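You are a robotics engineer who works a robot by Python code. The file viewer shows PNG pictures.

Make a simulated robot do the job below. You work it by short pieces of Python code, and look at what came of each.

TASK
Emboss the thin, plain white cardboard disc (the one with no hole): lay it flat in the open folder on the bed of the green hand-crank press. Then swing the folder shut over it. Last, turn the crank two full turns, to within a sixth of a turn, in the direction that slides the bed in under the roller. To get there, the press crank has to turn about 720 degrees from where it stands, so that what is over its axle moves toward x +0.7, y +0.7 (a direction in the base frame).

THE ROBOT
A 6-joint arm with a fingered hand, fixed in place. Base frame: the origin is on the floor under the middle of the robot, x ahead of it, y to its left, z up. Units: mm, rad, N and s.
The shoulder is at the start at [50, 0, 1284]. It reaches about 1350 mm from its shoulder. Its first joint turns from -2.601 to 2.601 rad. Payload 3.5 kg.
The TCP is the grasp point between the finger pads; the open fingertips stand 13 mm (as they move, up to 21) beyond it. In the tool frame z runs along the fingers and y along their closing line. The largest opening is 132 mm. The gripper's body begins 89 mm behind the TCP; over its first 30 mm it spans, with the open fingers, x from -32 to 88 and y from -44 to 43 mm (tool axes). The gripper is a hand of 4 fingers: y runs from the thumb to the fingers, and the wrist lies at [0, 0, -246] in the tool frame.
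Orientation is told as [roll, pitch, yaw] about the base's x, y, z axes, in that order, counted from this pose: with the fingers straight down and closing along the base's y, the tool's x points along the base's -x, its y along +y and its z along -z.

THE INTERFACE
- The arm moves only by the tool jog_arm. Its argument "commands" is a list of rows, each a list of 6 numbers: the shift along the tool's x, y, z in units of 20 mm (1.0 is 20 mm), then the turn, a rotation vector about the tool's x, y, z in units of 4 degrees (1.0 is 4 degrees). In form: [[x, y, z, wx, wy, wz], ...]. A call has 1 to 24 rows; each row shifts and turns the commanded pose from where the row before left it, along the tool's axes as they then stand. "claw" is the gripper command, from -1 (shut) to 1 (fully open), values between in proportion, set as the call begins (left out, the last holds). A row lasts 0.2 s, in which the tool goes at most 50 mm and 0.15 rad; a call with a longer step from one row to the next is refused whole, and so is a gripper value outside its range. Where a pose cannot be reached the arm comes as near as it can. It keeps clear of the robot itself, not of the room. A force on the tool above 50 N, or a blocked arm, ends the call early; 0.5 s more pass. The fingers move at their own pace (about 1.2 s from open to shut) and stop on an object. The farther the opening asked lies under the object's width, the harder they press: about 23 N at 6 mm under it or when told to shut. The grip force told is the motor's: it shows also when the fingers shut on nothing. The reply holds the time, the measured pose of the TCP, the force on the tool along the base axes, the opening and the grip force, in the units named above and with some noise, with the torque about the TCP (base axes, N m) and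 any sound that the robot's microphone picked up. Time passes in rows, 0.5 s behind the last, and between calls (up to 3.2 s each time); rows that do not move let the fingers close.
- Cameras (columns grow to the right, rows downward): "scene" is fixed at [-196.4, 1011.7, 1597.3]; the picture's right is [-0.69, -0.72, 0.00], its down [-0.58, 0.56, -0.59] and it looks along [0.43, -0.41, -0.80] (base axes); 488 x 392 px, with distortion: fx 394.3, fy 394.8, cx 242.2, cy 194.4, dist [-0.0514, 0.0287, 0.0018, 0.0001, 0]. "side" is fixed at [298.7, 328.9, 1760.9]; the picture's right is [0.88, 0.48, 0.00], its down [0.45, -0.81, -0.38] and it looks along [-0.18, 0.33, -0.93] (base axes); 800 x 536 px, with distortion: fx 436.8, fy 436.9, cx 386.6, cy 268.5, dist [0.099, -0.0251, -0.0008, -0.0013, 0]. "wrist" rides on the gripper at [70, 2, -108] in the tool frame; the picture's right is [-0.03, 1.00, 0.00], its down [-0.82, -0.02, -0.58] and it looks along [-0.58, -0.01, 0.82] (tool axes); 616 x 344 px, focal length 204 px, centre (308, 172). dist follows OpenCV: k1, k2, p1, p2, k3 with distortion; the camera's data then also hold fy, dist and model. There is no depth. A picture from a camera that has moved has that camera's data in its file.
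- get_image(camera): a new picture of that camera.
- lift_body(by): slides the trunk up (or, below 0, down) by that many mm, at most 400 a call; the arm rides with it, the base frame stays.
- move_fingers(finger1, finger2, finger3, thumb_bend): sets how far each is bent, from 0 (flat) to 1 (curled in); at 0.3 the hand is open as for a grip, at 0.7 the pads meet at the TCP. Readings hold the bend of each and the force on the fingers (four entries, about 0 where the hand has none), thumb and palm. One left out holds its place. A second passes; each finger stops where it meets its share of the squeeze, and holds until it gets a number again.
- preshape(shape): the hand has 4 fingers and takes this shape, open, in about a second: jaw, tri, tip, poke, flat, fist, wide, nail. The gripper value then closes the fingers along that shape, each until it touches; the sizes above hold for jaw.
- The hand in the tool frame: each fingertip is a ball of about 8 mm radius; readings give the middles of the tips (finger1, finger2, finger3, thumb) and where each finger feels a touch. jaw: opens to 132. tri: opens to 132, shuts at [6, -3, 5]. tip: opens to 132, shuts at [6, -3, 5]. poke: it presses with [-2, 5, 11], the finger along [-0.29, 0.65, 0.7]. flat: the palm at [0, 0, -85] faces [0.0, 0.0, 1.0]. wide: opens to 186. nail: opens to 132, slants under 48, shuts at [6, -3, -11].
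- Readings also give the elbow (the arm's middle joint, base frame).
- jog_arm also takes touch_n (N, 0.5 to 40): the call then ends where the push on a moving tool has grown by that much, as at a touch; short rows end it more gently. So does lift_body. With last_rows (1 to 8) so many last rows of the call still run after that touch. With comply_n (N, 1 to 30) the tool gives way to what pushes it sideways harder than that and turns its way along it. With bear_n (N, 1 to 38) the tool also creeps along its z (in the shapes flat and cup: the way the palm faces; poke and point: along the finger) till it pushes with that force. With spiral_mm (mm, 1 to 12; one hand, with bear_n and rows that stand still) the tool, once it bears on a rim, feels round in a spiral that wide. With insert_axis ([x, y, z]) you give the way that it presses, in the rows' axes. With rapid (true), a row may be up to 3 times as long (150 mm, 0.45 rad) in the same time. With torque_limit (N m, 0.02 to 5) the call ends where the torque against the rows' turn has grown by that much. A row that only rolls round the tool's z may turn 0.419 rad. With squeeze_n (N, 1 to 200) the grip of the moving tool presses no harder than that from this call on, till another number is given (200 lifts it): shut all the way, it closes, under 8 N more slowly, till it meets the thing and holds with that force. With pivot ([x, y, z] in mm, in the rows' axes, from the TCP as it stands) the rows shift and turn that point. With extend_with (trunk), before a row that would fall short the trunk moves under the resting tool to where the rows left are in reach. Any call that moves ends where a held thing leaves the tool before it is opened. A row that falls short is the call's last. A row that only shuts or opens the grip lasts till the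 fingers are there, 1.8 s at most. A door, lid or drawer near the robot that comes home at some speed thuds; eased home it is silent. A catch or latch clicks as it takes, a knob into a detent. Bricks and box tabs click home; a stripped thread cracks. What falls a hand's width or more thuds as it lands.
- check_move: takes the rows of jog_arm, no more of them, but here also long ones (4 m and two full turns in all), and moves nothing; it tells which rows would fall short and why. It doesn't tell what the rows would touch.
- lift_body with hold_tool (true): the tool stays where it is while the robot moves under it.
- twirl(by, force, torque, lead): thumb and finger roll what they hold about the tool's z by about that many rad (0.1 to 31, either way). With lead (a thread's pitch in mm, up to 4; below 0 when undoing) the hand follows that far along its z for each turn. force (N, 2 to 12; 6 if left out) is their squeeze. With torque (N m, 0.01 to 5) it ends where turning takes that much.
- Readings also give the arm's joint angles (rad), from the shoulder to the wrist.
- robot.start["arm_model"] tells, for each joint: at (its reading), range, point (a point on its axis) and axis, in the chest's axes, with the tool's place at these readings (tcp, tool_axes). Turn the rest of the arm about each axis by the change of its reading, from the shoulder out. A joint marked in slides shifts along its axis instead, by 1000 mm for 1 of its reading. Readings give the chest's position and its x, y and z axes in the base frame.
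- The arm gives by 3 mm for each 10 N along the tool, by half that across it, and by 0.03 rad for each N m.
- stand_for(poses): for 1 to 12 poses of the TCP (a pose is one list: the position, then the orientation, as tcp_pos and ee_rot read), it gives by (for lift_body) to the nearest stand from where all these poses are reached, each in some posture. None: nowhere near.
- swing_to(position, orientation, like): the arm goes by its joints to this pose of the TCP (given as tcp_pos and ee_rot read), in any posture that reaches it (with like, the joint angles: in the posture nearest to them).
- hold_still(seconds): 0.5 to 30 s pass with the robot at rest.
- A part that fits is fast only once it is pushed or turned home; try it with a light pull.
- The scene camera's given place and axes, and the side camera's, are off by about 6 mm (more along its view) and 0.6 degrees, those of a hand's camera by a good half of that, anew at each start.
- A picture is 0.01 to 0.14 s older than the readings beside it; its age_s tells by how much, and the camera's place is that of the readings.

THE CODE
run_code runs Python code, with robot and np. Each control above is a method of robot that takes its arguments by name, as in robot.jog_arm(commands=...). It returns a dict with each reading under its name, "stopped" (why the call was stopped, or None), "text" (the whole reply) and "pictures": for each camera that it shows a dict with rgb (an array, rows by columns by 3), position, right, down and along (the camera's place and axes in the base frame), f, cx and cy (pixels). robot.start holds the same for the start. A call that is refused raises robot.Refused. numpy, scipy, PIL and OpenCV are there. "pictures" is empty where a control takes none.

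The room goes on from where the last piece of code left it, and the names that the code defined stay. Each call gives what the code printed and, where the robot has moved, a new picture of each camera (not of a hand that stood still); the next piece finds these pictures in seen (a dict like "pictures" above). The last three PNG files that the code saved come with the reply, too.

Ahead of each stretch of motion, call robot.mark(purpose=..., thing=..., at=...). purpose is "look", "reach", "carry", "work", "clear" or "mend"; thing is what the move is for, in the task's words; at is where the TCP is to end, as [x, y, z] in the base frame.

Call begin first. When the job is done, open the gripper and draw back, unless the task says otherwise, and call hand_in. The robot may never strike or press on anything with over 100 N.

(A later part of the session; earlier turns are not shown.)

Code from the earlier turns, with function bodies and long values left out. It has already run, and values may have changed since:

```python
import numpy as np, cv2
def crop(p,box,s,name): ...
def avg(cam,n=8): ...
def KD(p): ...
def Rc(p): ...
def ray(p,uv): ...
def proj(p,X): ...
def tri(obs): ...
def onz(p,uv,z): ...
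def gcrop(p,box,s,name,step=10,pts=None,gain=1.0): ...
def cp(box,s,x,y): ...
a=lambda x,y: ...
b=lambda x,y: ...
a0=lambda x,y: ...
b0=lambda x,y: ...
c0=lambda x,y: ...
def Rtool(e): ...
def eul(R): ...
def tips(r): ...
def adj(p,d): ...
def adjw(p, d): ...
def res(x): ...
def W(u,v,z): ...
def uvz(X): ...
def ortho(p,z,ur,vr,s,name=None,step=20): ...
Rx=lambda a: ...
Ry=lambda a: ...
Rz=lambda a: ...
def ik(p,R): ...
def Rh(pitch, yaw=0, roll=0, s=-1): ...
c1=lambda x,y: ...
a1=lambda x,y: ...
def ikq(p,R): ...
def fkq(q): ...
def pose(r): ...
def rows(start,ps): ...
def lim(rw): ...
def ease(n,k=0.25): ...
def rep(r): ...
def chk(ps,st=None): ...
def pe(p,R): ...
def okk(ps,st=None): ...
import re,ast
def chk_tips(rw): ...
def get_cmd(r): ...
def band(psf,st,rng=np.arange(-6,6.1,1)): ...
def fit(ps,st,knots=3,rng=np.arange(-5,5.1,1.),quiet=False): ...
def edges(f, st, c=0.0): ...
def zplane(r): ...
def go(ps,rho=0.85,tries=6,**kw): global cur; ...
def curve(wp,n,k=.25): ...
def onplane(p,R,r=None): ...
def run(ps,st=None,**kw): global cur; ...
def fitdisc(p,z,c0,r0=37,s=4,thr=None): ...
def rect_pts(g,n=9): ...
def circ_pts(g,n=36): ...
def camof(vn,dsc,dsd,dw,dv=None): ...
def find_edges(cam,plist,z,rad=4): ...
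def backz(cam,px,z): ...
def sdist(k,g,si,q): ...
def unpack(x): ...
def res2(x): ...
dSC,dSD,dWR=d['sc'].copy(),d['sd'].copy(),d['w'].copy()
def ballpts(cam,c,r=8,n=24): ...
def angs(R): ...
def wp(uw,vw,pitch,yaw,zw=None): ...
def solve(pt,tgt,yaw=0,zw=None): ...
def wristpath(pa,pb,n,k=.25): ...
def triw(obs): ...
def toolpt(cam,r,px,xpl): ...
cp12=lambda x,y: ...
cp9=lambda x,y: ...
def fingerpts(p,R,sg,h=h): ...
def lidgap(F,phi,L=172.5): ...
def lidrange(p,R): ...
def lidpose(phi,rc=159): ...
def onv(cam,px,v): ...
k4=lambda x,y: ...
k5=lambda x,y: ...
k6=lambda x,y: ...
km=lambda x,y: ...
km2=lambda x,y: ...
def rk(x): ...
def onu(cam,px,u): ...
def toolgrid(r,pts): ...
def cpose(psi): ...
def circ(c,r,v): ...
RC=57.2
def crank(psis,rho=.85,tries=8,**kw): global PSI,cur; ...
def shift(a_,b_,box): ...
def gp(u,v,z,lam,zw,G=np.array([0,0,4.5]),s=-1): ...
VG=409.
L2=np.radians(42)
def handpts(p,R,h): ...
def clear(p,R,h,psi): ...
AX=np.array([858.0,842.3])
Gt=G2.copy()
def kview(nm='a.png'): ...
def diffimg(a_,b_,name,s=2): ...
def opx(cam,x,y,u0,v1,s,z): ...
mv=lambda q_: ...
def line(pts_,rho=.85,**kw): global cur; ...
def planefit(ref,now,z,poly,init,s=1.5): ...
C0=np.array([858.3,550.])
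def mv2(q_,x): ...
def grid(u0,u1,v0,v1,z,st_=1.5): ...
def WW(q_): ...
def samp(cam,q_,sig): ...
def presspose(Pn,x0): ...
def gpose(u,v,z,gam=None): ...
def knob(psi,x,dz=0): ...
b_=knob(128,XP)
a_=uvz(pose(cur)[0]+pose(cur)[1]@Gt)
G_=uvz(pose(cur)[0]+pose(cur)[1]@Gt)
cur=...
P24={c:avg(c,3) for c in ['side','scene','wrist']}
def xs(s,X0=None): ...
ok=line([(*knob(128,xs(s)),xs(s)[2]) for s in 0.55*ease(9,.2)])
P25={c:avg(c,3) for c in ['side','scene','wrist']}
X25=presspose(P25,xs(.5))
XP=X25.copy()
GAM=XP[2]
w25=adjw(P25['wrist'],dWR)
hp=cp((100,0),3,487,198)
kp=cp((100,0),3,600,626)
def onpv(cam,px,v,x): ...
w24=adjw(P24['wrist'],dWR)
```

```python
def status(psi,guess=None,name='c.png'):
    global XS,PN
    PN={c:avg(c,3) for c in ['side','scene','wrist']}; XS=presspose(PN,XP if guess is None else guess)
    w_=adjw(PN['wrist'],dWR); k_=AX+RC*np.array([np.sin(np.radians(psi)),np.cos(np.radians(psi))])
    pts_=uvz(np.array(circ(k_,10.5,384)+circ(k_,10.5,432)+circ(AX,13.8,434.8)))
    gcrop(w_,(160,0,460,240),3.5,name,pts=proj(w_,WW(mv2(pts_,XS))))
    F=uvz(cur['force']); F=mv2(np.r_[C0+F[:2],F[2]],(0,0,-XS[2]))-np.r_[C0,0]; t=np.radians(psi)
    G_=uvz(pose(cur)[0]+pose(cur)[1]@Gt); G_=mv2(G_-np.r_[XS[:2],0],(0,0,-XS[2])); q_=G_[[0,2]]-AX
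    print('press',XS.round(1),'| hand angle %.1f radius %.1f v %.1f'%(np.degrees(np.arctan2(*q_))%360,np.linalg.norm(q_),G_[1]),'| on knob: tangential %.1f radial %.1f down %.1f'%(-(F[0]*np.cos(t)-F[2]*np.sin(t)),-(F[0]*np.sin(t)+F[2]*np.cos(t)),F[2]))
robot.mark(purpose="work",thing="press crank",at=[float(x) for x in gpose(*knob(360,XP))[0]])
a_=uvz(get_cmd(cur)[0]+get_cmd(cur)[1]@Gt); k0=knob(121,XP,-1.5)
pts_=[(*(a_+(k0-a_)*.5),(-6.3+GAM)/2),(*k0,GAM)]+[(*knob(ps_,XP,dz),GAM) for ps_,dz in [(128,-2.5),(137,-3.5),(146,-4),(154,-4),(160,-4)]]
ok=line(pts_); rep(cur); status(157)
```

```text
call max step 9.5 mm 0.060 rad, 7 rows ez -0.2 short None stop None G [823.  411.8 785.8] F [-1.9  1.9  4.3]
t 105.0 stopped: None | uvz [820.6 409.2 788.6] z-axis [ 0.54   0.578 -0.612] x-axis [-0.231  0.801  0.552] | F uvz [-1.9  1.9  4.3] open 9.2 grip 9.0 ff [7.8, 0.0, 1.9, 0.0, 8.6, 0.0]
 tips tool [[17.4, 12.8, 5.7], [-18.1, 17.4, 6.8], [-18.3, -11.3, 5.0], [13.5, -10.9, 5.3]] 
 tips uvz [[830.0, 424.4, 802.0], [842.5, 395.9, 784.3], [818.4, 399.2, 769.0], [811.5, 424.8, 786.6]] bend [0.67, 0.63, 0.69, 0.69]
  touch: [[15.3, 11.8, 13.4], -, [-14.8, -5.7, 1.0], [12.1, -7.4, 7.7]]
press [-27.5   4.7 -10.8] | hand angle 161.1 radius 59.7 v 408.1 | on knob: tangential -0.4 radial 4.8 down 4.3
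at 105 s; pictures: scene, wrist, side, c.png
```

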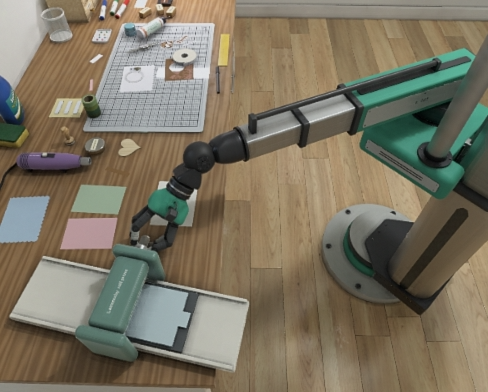

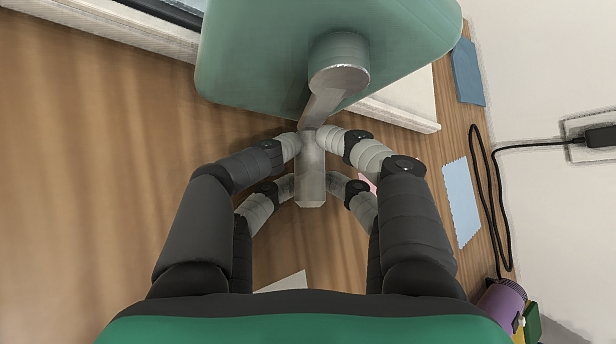

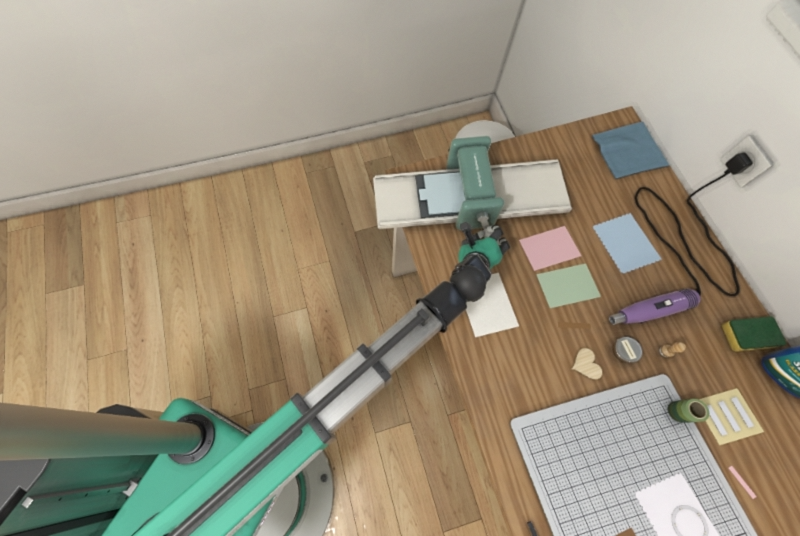

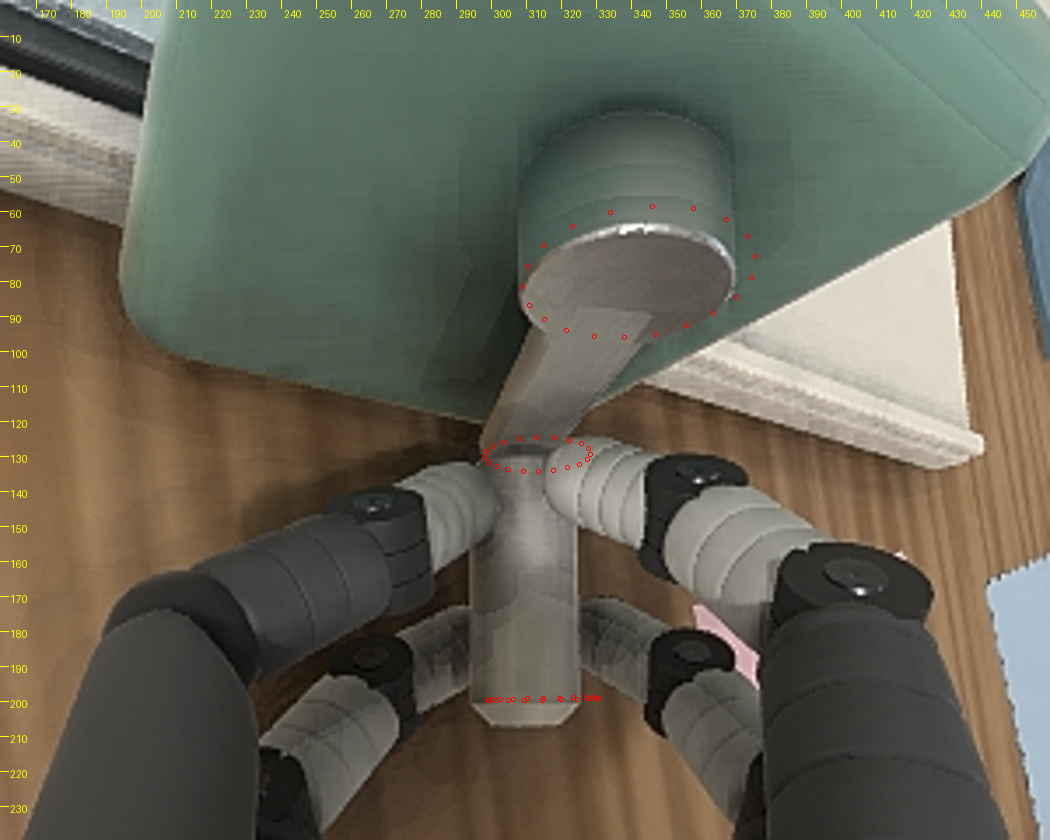

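```python
pts_=[(*knob(ps_,XP,dz),GAM) for ps_,dz in [(166,-4.5),(175,-5),(185,-5),(195,-5),(205,-4.5),(214,-4),(222,-3),(227,-2)]]
ok=line(pts_); rep(cur); status(222)
```

```text
call max step 10.2 mm 0.050 rad, 8 rows ez -0.0 short None stop None G [763.4 423.1 799.6] F [0.1 0.1 1. ]
t 107.0 stopped: None | uvz [760.6 420.6 802.1] z-axis [ 0.62   0.564 -0.545] x-axis [-0.311  0.815  0.49 ] | F uvz [0.1 0.1 1. ] open 0.2 grip 2.6 ff [0.0, 3.1, 2.3, 0.0, 0.0, 0.0]
 tips tool [[17.9, 3.0, 2.8], [-18.1, 17.4, 6.8], [-18.7, -11.8, 5.5], [17.7, -12.0, 5.7]] 
 tips uvz [[758.9, 436.3, 811.4], [782.9, 407.3, 801.4], [761.3, 410.0, 781.9], [749.9, 439.8, 799.5]] bend [0.73, 0.64, 0.68, 0.69]
  touch: [-, [-20.5, 12.3, 9.1], [-20.9, -6.4, 6.5], -]
press [-27.5   4.8 -10.8] | hand angle 224.1 radius 59.4 v 408.1 | on knob: tangential -0.6 radial 0.8 down 1.0
at 107 s; pictures: scene, wrist, side, c.png
```

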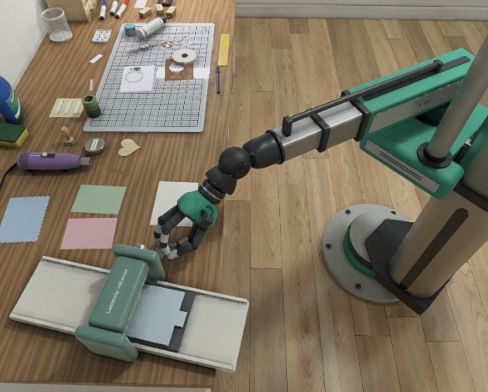

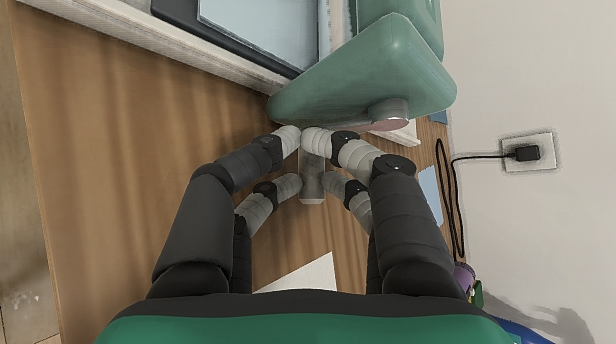

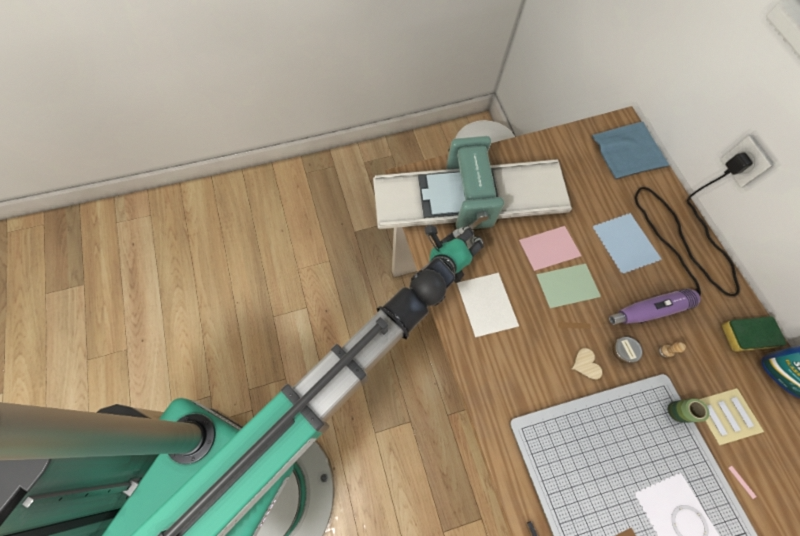

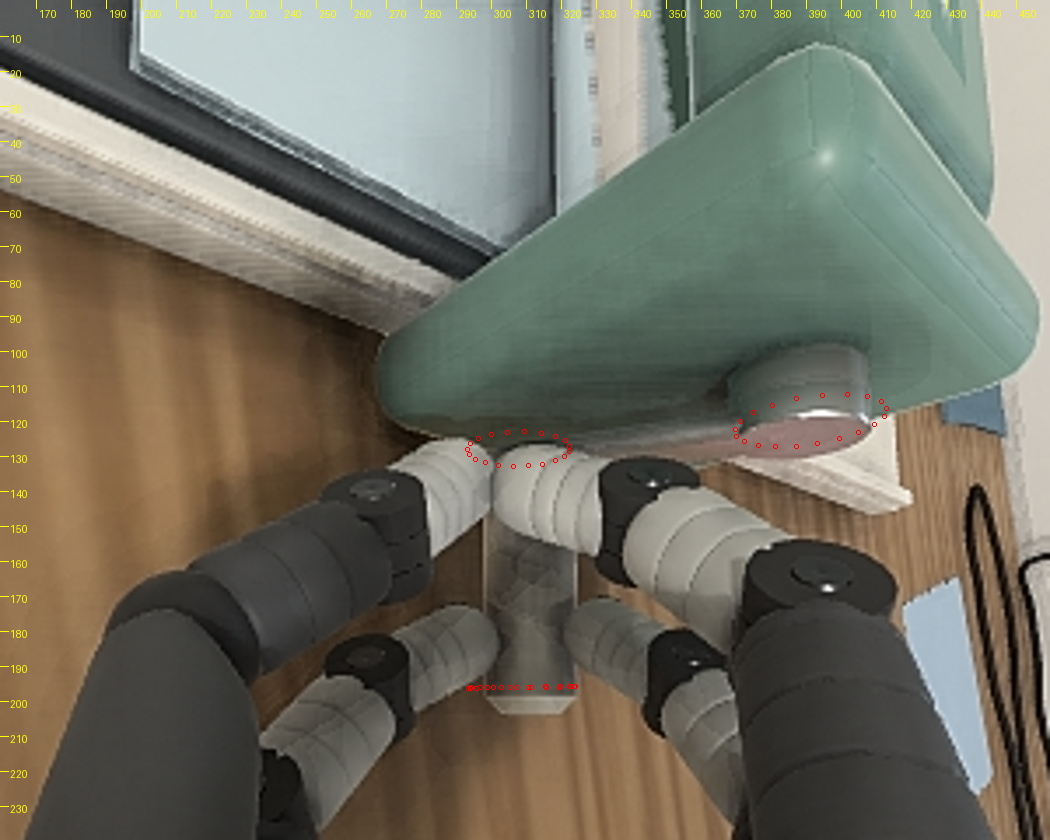

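```python
r27=cur; w27=adjw(PN['wrist'],dWR)
h27=cp((160,0),3.5,803,436)
print(triw([(w25,hp),(w27,h27)]),mv2((858,434.8,842.3),XS))
s27=adj(PN['side'],dSD)
for ps_ in (196,200,204,208,212):
    k_=np.array([858+RC*np.sin(np.radians(ps_)),382,842.3+RC*np.cos(np.radians(ps_))])
    e_=proj(w27,WW(mv2(uvz(np.array(circ(k_[[0,2]],10.5,383))),XS))); print(ps_,'left/right',e_[:,0].min().round(1),e_[:,0].max().round(1),'row',e_[:,1].mean().round(1))
print('seen',cp((160,0),3.5,486,698),cp((160,0),3.5,577,698))
gcrop(w27,(240,90,430,220),7,'a.png',step=5)
ortho(adj(PN['scene'],dSC),783,(540,1130),(380,720),2.5,'b.png',20)
```

```text
(array([805.5, 439.7, 843.1]), array([-0.5,  0.8,  0.7, -1.4])) [808.9536 441.6549 842.3   ]
196 left/right 305.9 332.0 row 197.1
200 left/right 303.3 329.9 row 197.2
204 left/right 300.9 328.2 row 197.2
208 left/right 298.7 326.6 row 197.3
212 left/right 296.8 325.4 row 197.3
seen (298.3571428571429, 198.92857142857142) (324.3571428571429, 198.92857142857142)
at 107 s; pictures: a.png, b.png
```

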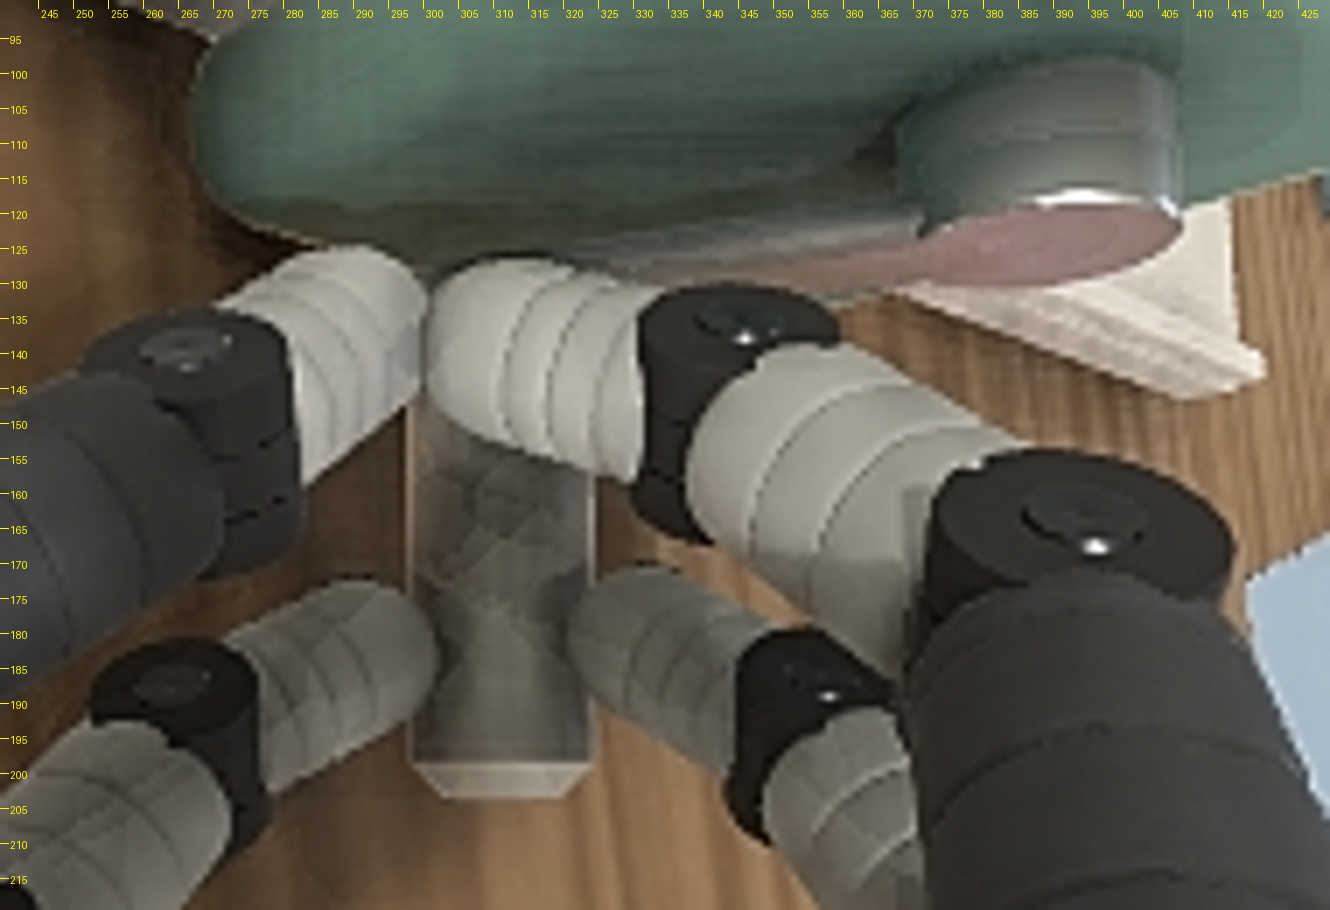

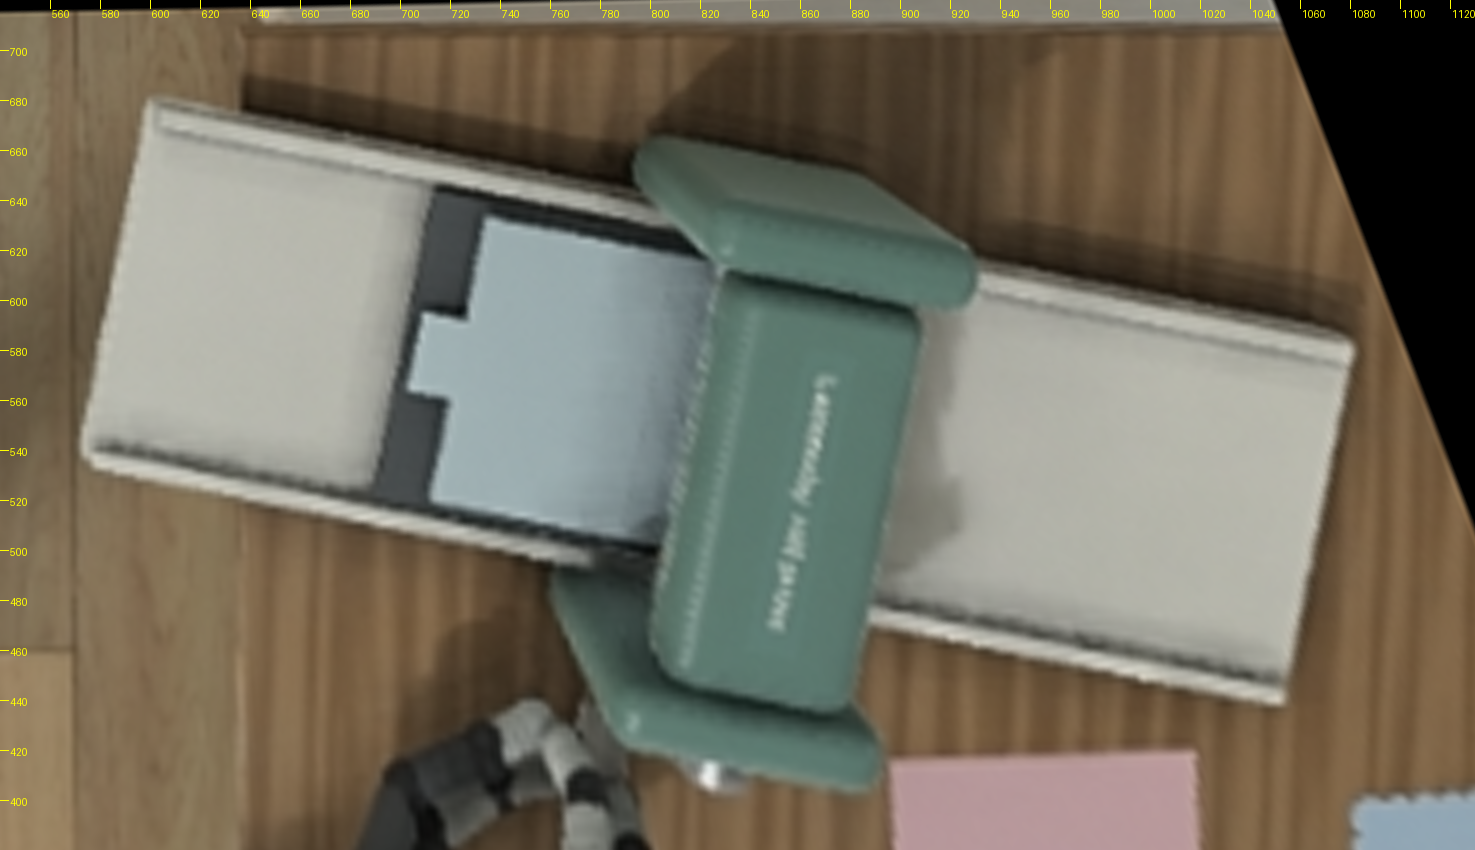

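```python
dXP=np.array([-2.5,-1.5,0]); XP=XS+dXP; GAM=XP[2]
a_=uvz(pose(cur)[0]+pose(cur)[1]@Gt); b_=knob(204,XP); print(a_,b_)
robot.mark(purpose="mend",thing="press crank",at=[float(x) for x in gpose(*b_)[0]])
ok=line([(*(a_+(b_-a_)*s),GAM) for s in (-.08,-.05,.2,.55,.85,1)],claw=32/66-1); rep(cur)
G_=uvz(pose(cur)[0]+pose(cur)[1]@Gt); print(G_-b_)
if ok and np.abs(G_-b_).max()<3 and np.linalg.norm(cur['force'])<3:
    cur=robot.jog_arm(commands=[[0,0,0,0,0,0]]*3,claw=-1,squeeze_n=10); rep(cur)
status(204,XS)
```

```text
[763.353  423.1269 799.6461] [778.7766 419.1572 790.0452]
  call max step 6.6 mm 0.027 rad, 6 rows ez 2.0 short None stop None G [777.3 419.1 790.6] F [-0.4 -0.  -0.6]
t 108.4 stopped: None | uvz [774.7 416.5 793.2] z-axis [ 0.573  0.572 -0.587] x-axis [-0.272  0.809  0.522] | F uvz [-0.4 -0.  -0.6] open 30.8 grip 0.0 ff [0.0, 0.0, 0.1, 0.0, 0.0, 0.0]
 tips tool [[17.5, 23.3, 4.0], [-18.5, 24.5, 5.5], [-17.8, -24.1, 5.2], [18.6, -24.1, 5.3]] 
 tips uvz [[790.2, 429.7, 814.4], [801.8, 401.3, 795.5], [763.9, 408.4, 765.9], [754.1, 437.9, 784.9]] bend [0.61, 0.6, 0.61, 0.61]
[-1.4903 -0.0991  0.5136]
t 110.4 stopped: None | uvz [776.  417.5 793.6] z-axis [ 0.572  0.576 -0.583] x-axis [-0.274  0.805  0.526] | F uvz [ 2.4 -0.1 -0.6] open 5.3 grip 10.3 ff [8.7, 9.8, 9.0, 0.0, 7.9, 0.1]
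 tips tool [[18.7, 8.4, 5.0], [-17.5, 9.7, 6.1], [-17.8, -15.0, 5.8], [18.7, -7.2, 4.6]] 
 tips uvz [[780.2, 434.2, 805.7], [791.8, 405.5, 786.8], [772.6, 408.6, 771.6], [767.9, 436.2, 796.3]] bend [0.7, 0.68, 0.66, 0.69]
  touch: [[13.6, 6.8, 13.8], [-15.6, 6.5, 3.1], [-16.1, -10.5, 3.0], [14.0, -9.2, 12.8]]
press [-27.5   4.7 -10.8] | hand angle 206.7 radius 57.5 v 407.9 | on knob: tangential 2.4 radial 0.4 down -0.6
at 110 s; pictures: scene, wrist, side, c.png
```

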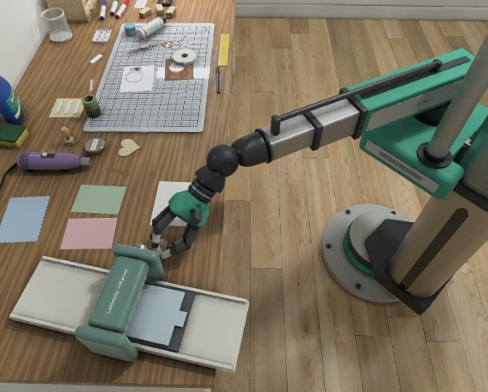

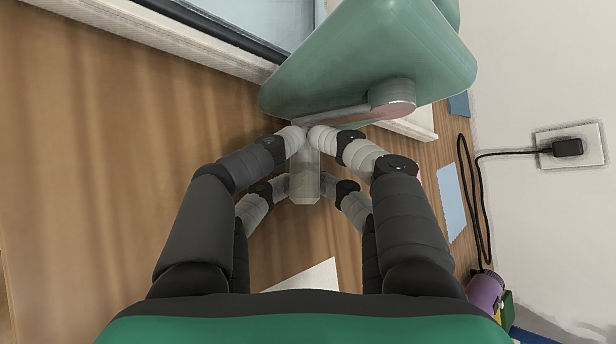

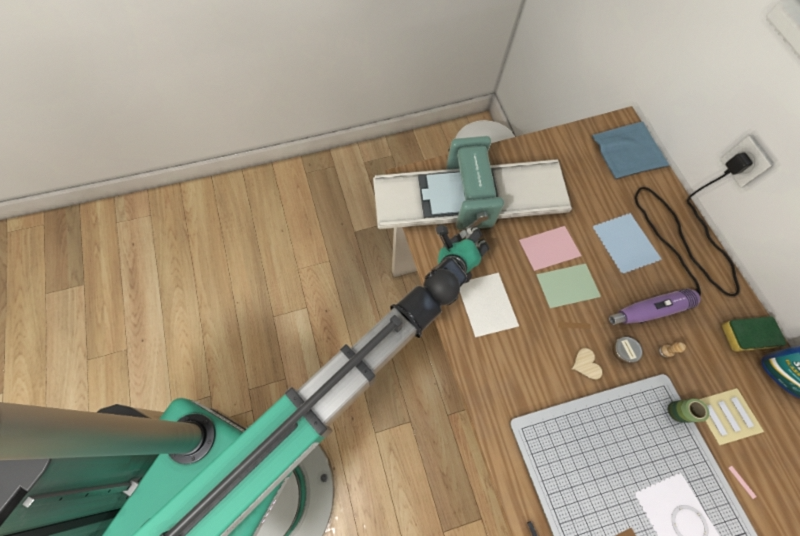

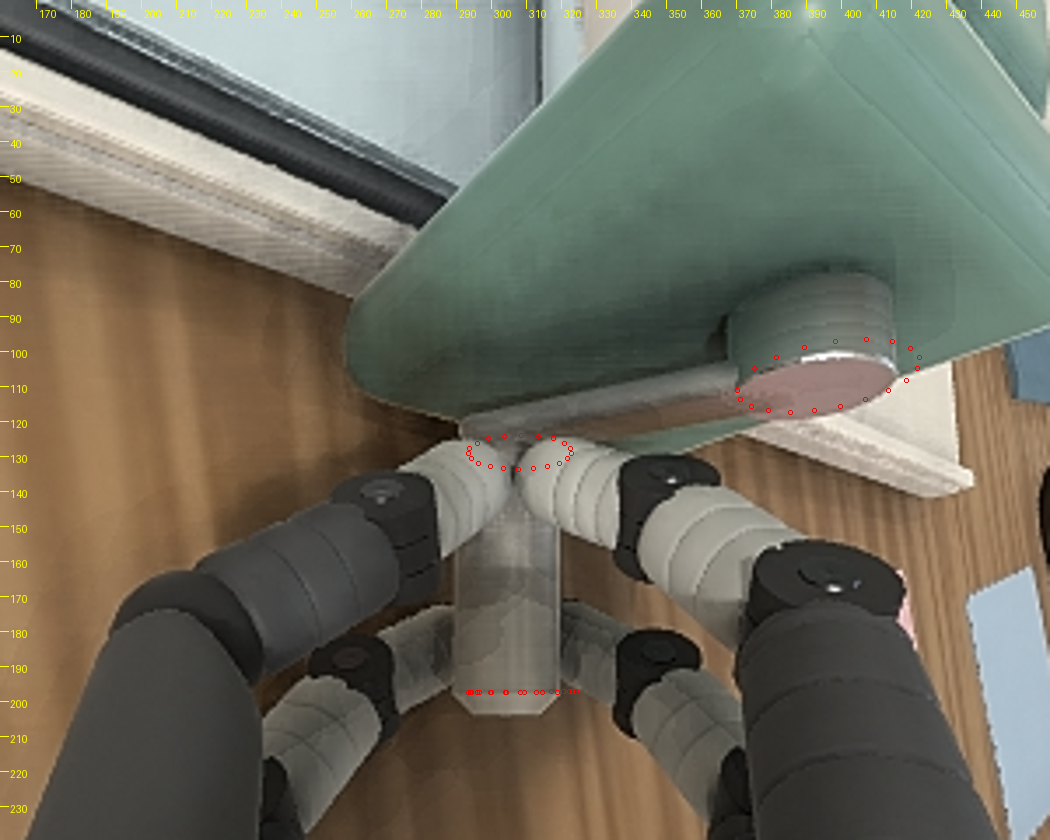

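```python
print(XS,XP,GAM)
rep(cur)
```

```text
[-27.5189   4.7424 -10.7591] [-30.023    3.2693 -10.7708] -10.770787098567808
t 110.4 stopped: None | uvz [776.  417.5 793.6] z-axis [ 0.572  0.576 -0.583] x-axis [-0.274  0.805  0.526] | F uvz [ 2.4 -0.1 -0.6] open 5.3 grip 10.3 ff [8.7, 9.8, 9.0, 0.0, 7.9, 0.1]
 tips tool [[18.7, 8.4, 5.0], [-17.5, 9.7, 6.1], [-17.8, -15.0, 5.8], [18.7, -7.2, 4.6]] 
 tips uvz [[780.2, 434.2, 805.7], [791.8, 405.5, 786.8], [772.6, 408.6, 771.6], [767.9, 436.2, 796.3]] bend [0.7, 0.68, 0.66, 0.69]
  touch: [[13.6, 6.8, 13.8], [-15.6, 6.5, 3.1], [-16.1, -10.5, 3.0], [14.0, -9.2, 12.8]]
at 110 s; pictures: none, as the robot has not moved
```

```python
status(204)
from PIL import Image
Image.fromarray(np.clip(PN['side']['rgb'],0,255).astype(np.uint8)).resize((1600,1072),Image.LANCZOS).save('a.png')
Image.fromarray(np.clip(PN['scene']['rgb'],0,255).astype(np.uint8)).resize((1464,1176),Image.LANCZOS).save('b.png')
print(C0)
```

```text
press [-27.5   4.7 -10.8] | hand angle 206.7 radius 57.5 v 407.9 | on knob: tangential 2.4 radial 0.4 down -0.6
[858.3 550. ]
at 110 s; pictures: c.png, a.png, b.png
```

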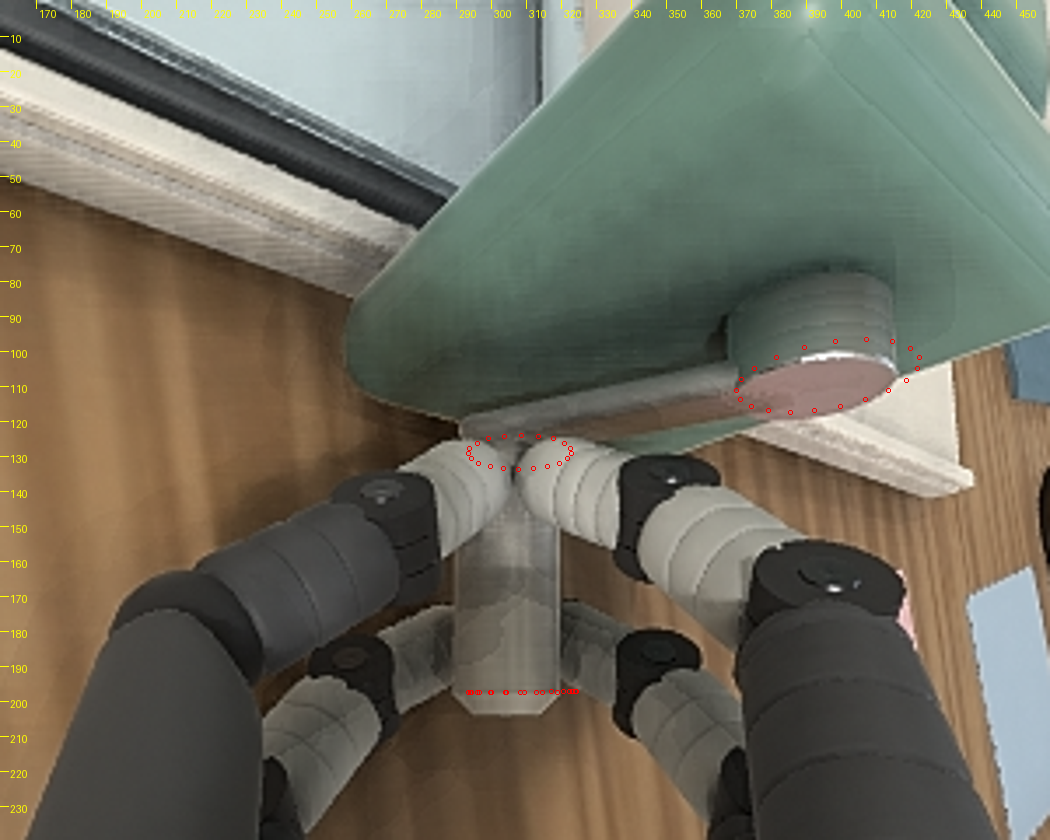

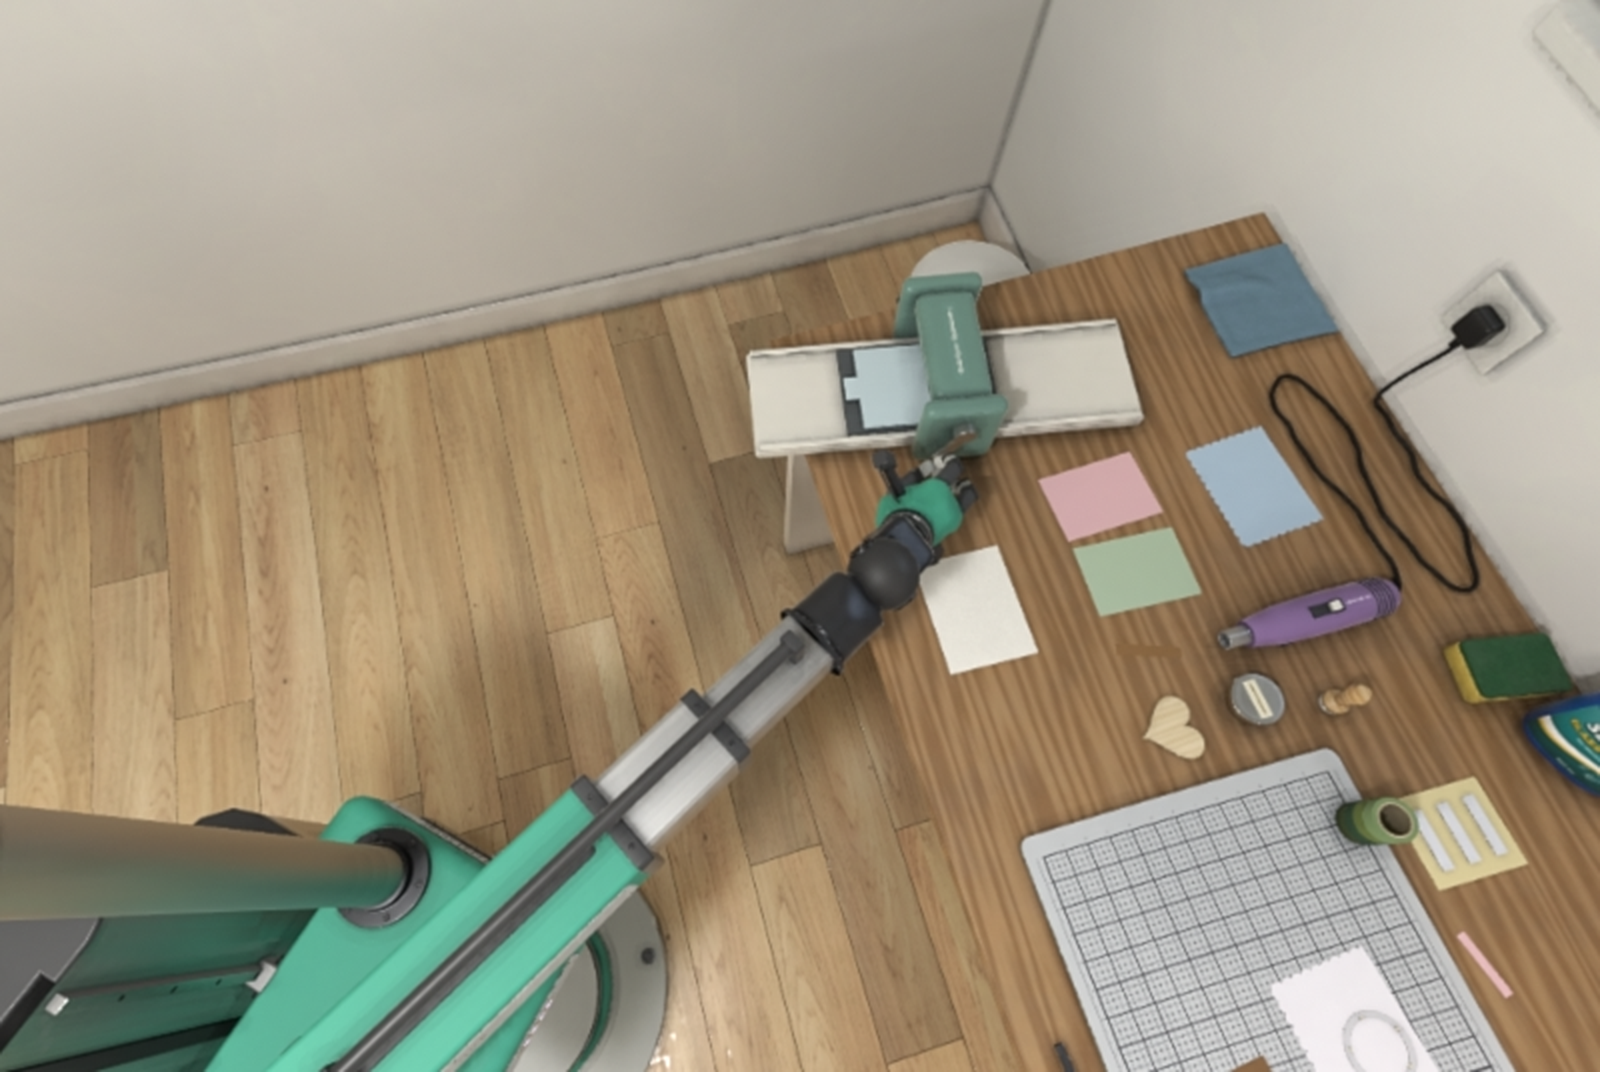

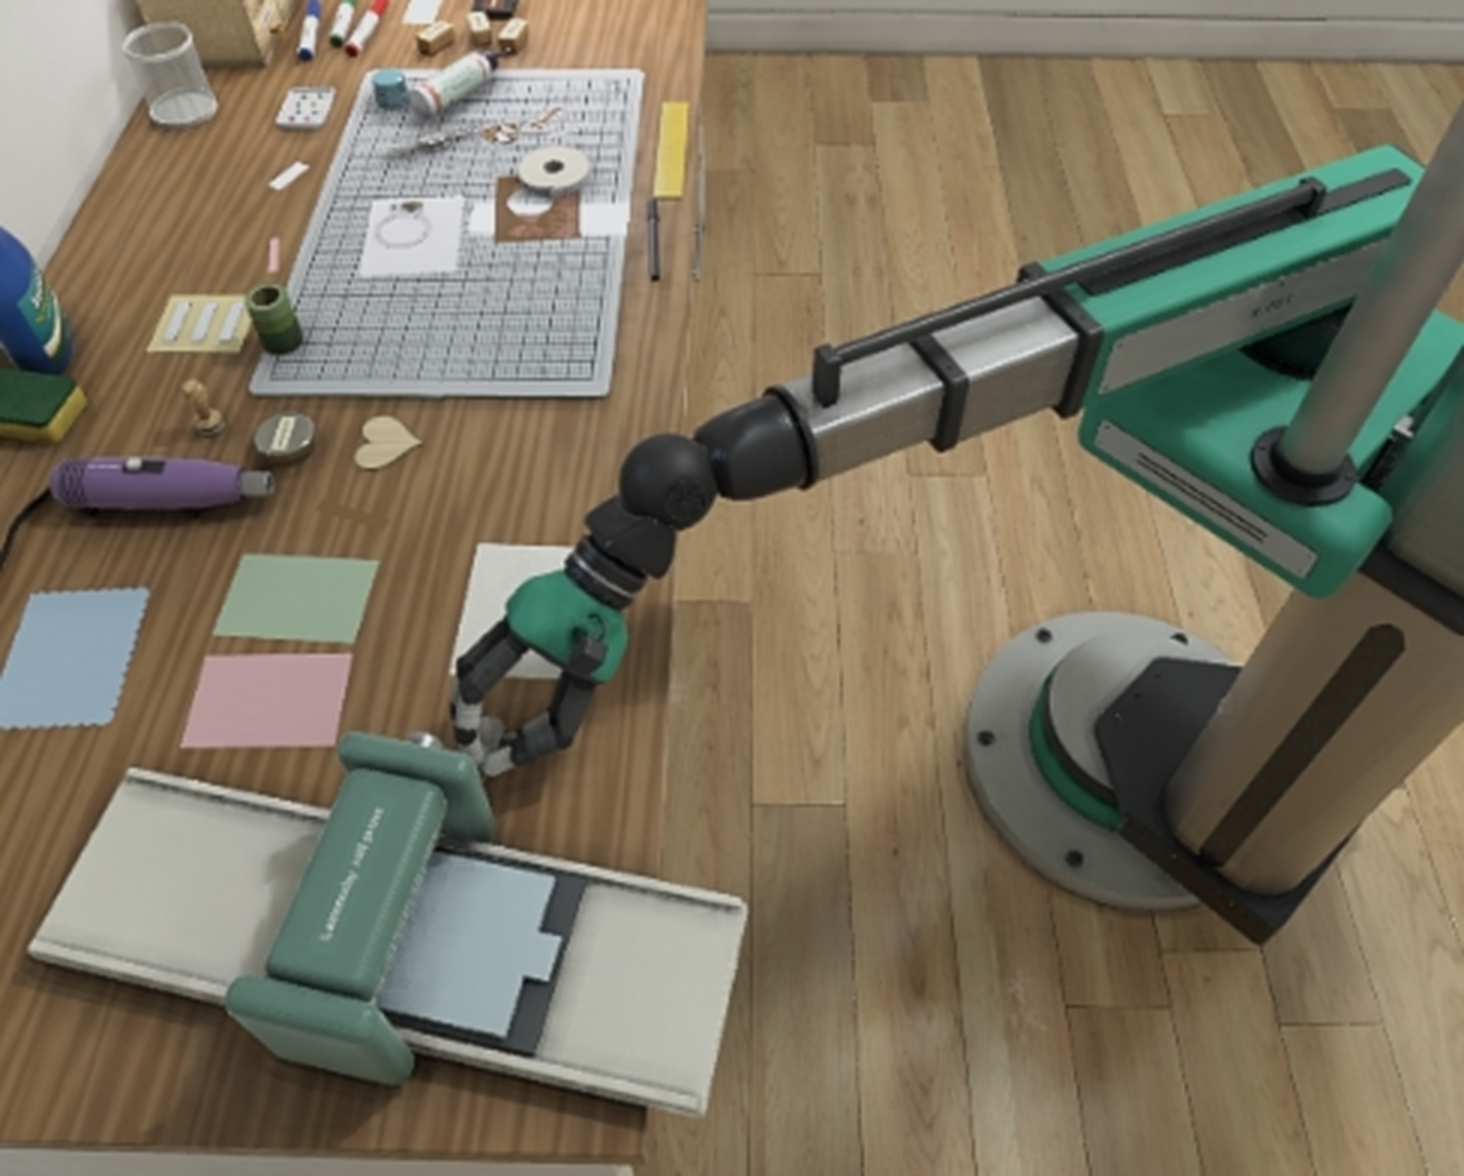

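```python
p,R=pose(cur); G=uvz(p+R@Gt); print('G',G.round(1),'zplane',zplane(cur))
for ps in range(204,372,12):
    k=knob(ps,XP,-2); print(ps,k.round(1),ik(*gpose(*k)))
G_=mv2(G-np.r_[XP[:2],0],(0,0,-XP[2])); q_=G_[[0,2]]-AX; print(np.degrees(np.arctan2(*q_))%360,np.linalg.norm(q_),G_[1])
st=get_cmd(cur); print('cmd G',uvz(st[0]+st[1]@Gt).round(1))
ps_=[gpose(*knob(a,XP,-2)) for a in np.linspace(214,360,14)]
rw=rows(st,ps_); print(lim(rw)); print(robot.check_move(commands=rw)['text'][:900])
```

```text
G [778.6 420.1 791. ] zplane 936.3000000000001
204 [778.8 419.2 788. ] {'az': np.float64(72.3), 'r': np.float64(676.7), 'z': np.float64(936.3), 'j4': np.float64(22.8), 'j5': np.float64(-39.9), 'j6': np.float64(12.6)}
216 [768.6 421.1 794. ] {'az': np.float64(73.3), 'r': np.float64(662.8), 'z': np.float64(936.3), 'j4': np.float64(20.9), 'j5': np.float64(-37.4), 'j6': np.float64(12.6)}
228 [759.9 422.8 802. ] {'az': np.float64(74.3), 'r': np.float64(649.1), 'z': np.float64(936.3), 'j4': np.float64(18.6), 'j5': np.float64(-34.4), 'j6': np.float64(12.6)}
240 [753.  424.1 811.7] {'az': np.float64(75.2), 'r': np.float64(636.6), 'z': np.float64(936.3), 'j4': np.float64(16.0), 'j5': np.float64(-31.1), 'j6': np.float64(12.5)}
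252 [748.2 425.  822.6] {'az': np.float64(76.1), 'r': np.float64(626.2), 'z': np.float64(936.3), 'j4': np.float64(13.1), 'j5': np.float64(-27.7), 'j6': np.float64(12.5)}
264 [745.7 425.4 834.3] {'az': np.float64(76.7), 'r': np.float64(618.2), 'z': np.float64(936.3), 'j4': np.float64(10.2), 'j5': np.float64(-24.4), 'j6': np.float64(12.5)}
276 [745.7 425.4 846.3] {'az': np.float64(77.2), 'r': np.float64(612.9), 'z': np.float64(936.3), 'j4': np.float64(7.4), 'j5': np.float64(-21.2), 'j6': np.float64(12.4)}
288 [748.2 425.  858. ] {'az': np.float64(77.4), 'r': np.float64(610.4), 'z': np.float64(936.3), 'j4': np.float64(4.9), 'j5': np.float64(-18.3), 'j6': np.float64(12.1)}
300 [753.  424.1 868.9] {'az': np.float64(77.4), 'r': np.float64(610.5), 'z': np.float64(936.3), 'j4': np.float64(3.0), 'j5': np.float64(-15.6), 'j6': np.float64(11.4)}
312 [759.9 422.8 878.6] {'az': np.float64(77.2), 'r': np.float64(613.1), 'z': np.float64(936.3), 'j4': np.float64(2.2), 'j5': np.float64(-13.3), 'j6': np.float64(10.1)}
324 [768.6 421.1 886.6] {'az': np.float64(76.8), 'r': np.float64(617.9), 'z': np.float64(936.3), 'j4': np.float64(2.6), 'j5': np.float64(-11.4), 'j6': np.float64(7.8)}
336 [778.8 419.2 892.6] {'az': np.float64(76.2), 'r': np.float64(624.4), 'z': np.float64(936.3), 'j4': np.float64(4.7), 'j5': np.float64(-10.1), 'j6': np.float64(4.4)}
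348 [789.9 417.  896.3] {'az': np.float64(75.6), 'r': np.float64(632.3), 'z': np.float64(936.3), 'j4': np.float64(8.2), 'j5': np.float64(-9.3), 'j6': np.float64(0.1)}
360 [801.6 414.8 897.5] {'az': np.float64(74.9), 'r': np.float64(641.0), 'z': np.float64(936.3), 'j4': np.float64(12.4), 'j5': np.float64(-9.1), 'j6': np.float64(-4.5)}
204.74297679057494 56.512966320403706 409.8542867587843
cmd G [778.5 418.9 790.4]
max step 11.2 mm 0.072 rad, 14 rows
every row is in reach
fingertips at the last pose, as now bent (base frame): [[258.0, 867.0, 908.0], [293.0, 859.0, 905.0], [288.0, 855.0, 880.0], [254.0, 864.0, 893.0]]
at 110 s; pictures: scene, wrist, side
```

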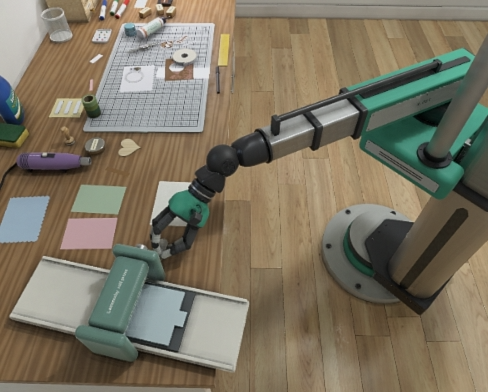

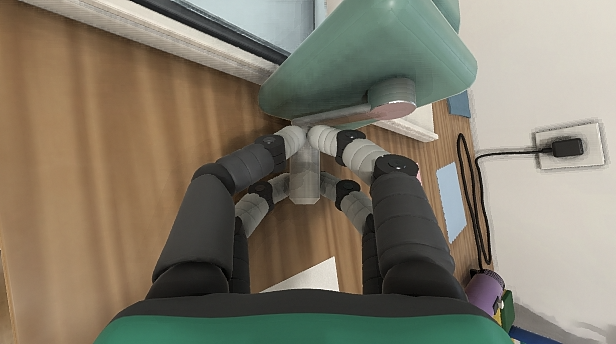

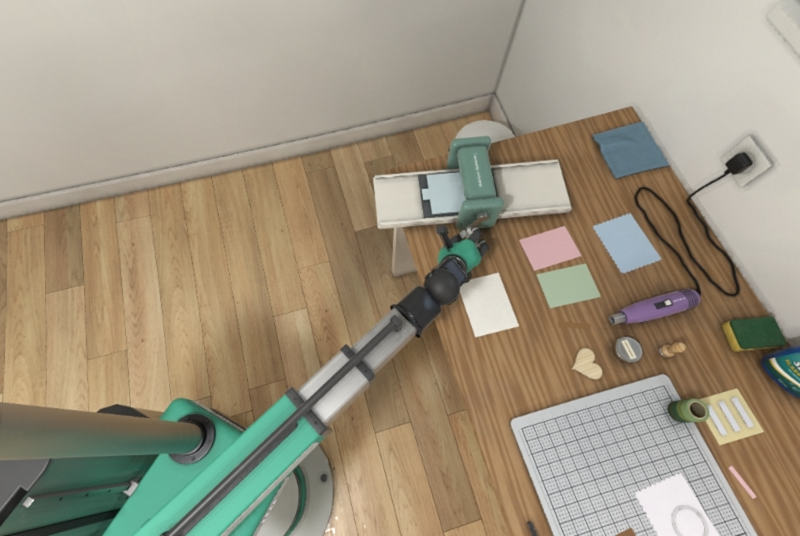

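```python
def knob2(psi,x,dr=0,dz=0): return mv2((AX[0]+(RC+dr)*np.sin(np.radians(psi)),VG,AX[1]+(RC+dr)*np.cos(np.radians(psi))+dz),x)
A=np.array([212,222,233,244,255,266,275,280.])
pts=[(*knob2(a,XP,-2.0,-1.0),GAM) for a in A]
robot.mark(purpose='work',thing='press crank',at=[float(x) for x in gpose(*pts[-1])[0]])
ok=line(pts); rep(cur); print(ok, re.findall(r'[^.]*(?:sound|heard)[^.]*\.',cur['text']))
status(280)
```

```text
call max step 10.5 mm 0.068 rad, 8 rows ez 0.4 short None stop None G [748.6 425.5 850.4] F [-1.7  0.7 -6. ]
t 112.5 stopped: None | uvz [745.1 423.1 851.9] z-axis [ 0.773  0.536 -0.341] x-axis [-0.445  0.84   0.311] | F uvz [-1.7  0.7 -6. ] open 5.2 grip 9.8 ff [0.0, 7.4, 12.6, 0.0, 0.0, 0.0]
 tips tool [[18.1, 5.4, 3.9], [-18.5, 3.7, 4.5], [-18.1, -23.3, 7.0], [18.7, -4.2, 1.7]] 
 tips uvz [[742.5, 439.9, 861.0], [758.5, 409.7, 847.9], [748.1, 413.7, 823.2], [736.2, 440.1, 853.4]] bend [0.71, 0.72, 0.61, 0.71]
  touch: [-, [-16.2, -0.7, 2.0], [-16.1, -17.6, 4.8], -]
True []
press [-27.4   4.8 -10.8] | hand angle 278.2 radius 56.9 v 407.6 | on knob: tangential 6.2 radial -0.7 down -6.0
at 113 s; pictures: scene, wrist, side, c.png
```

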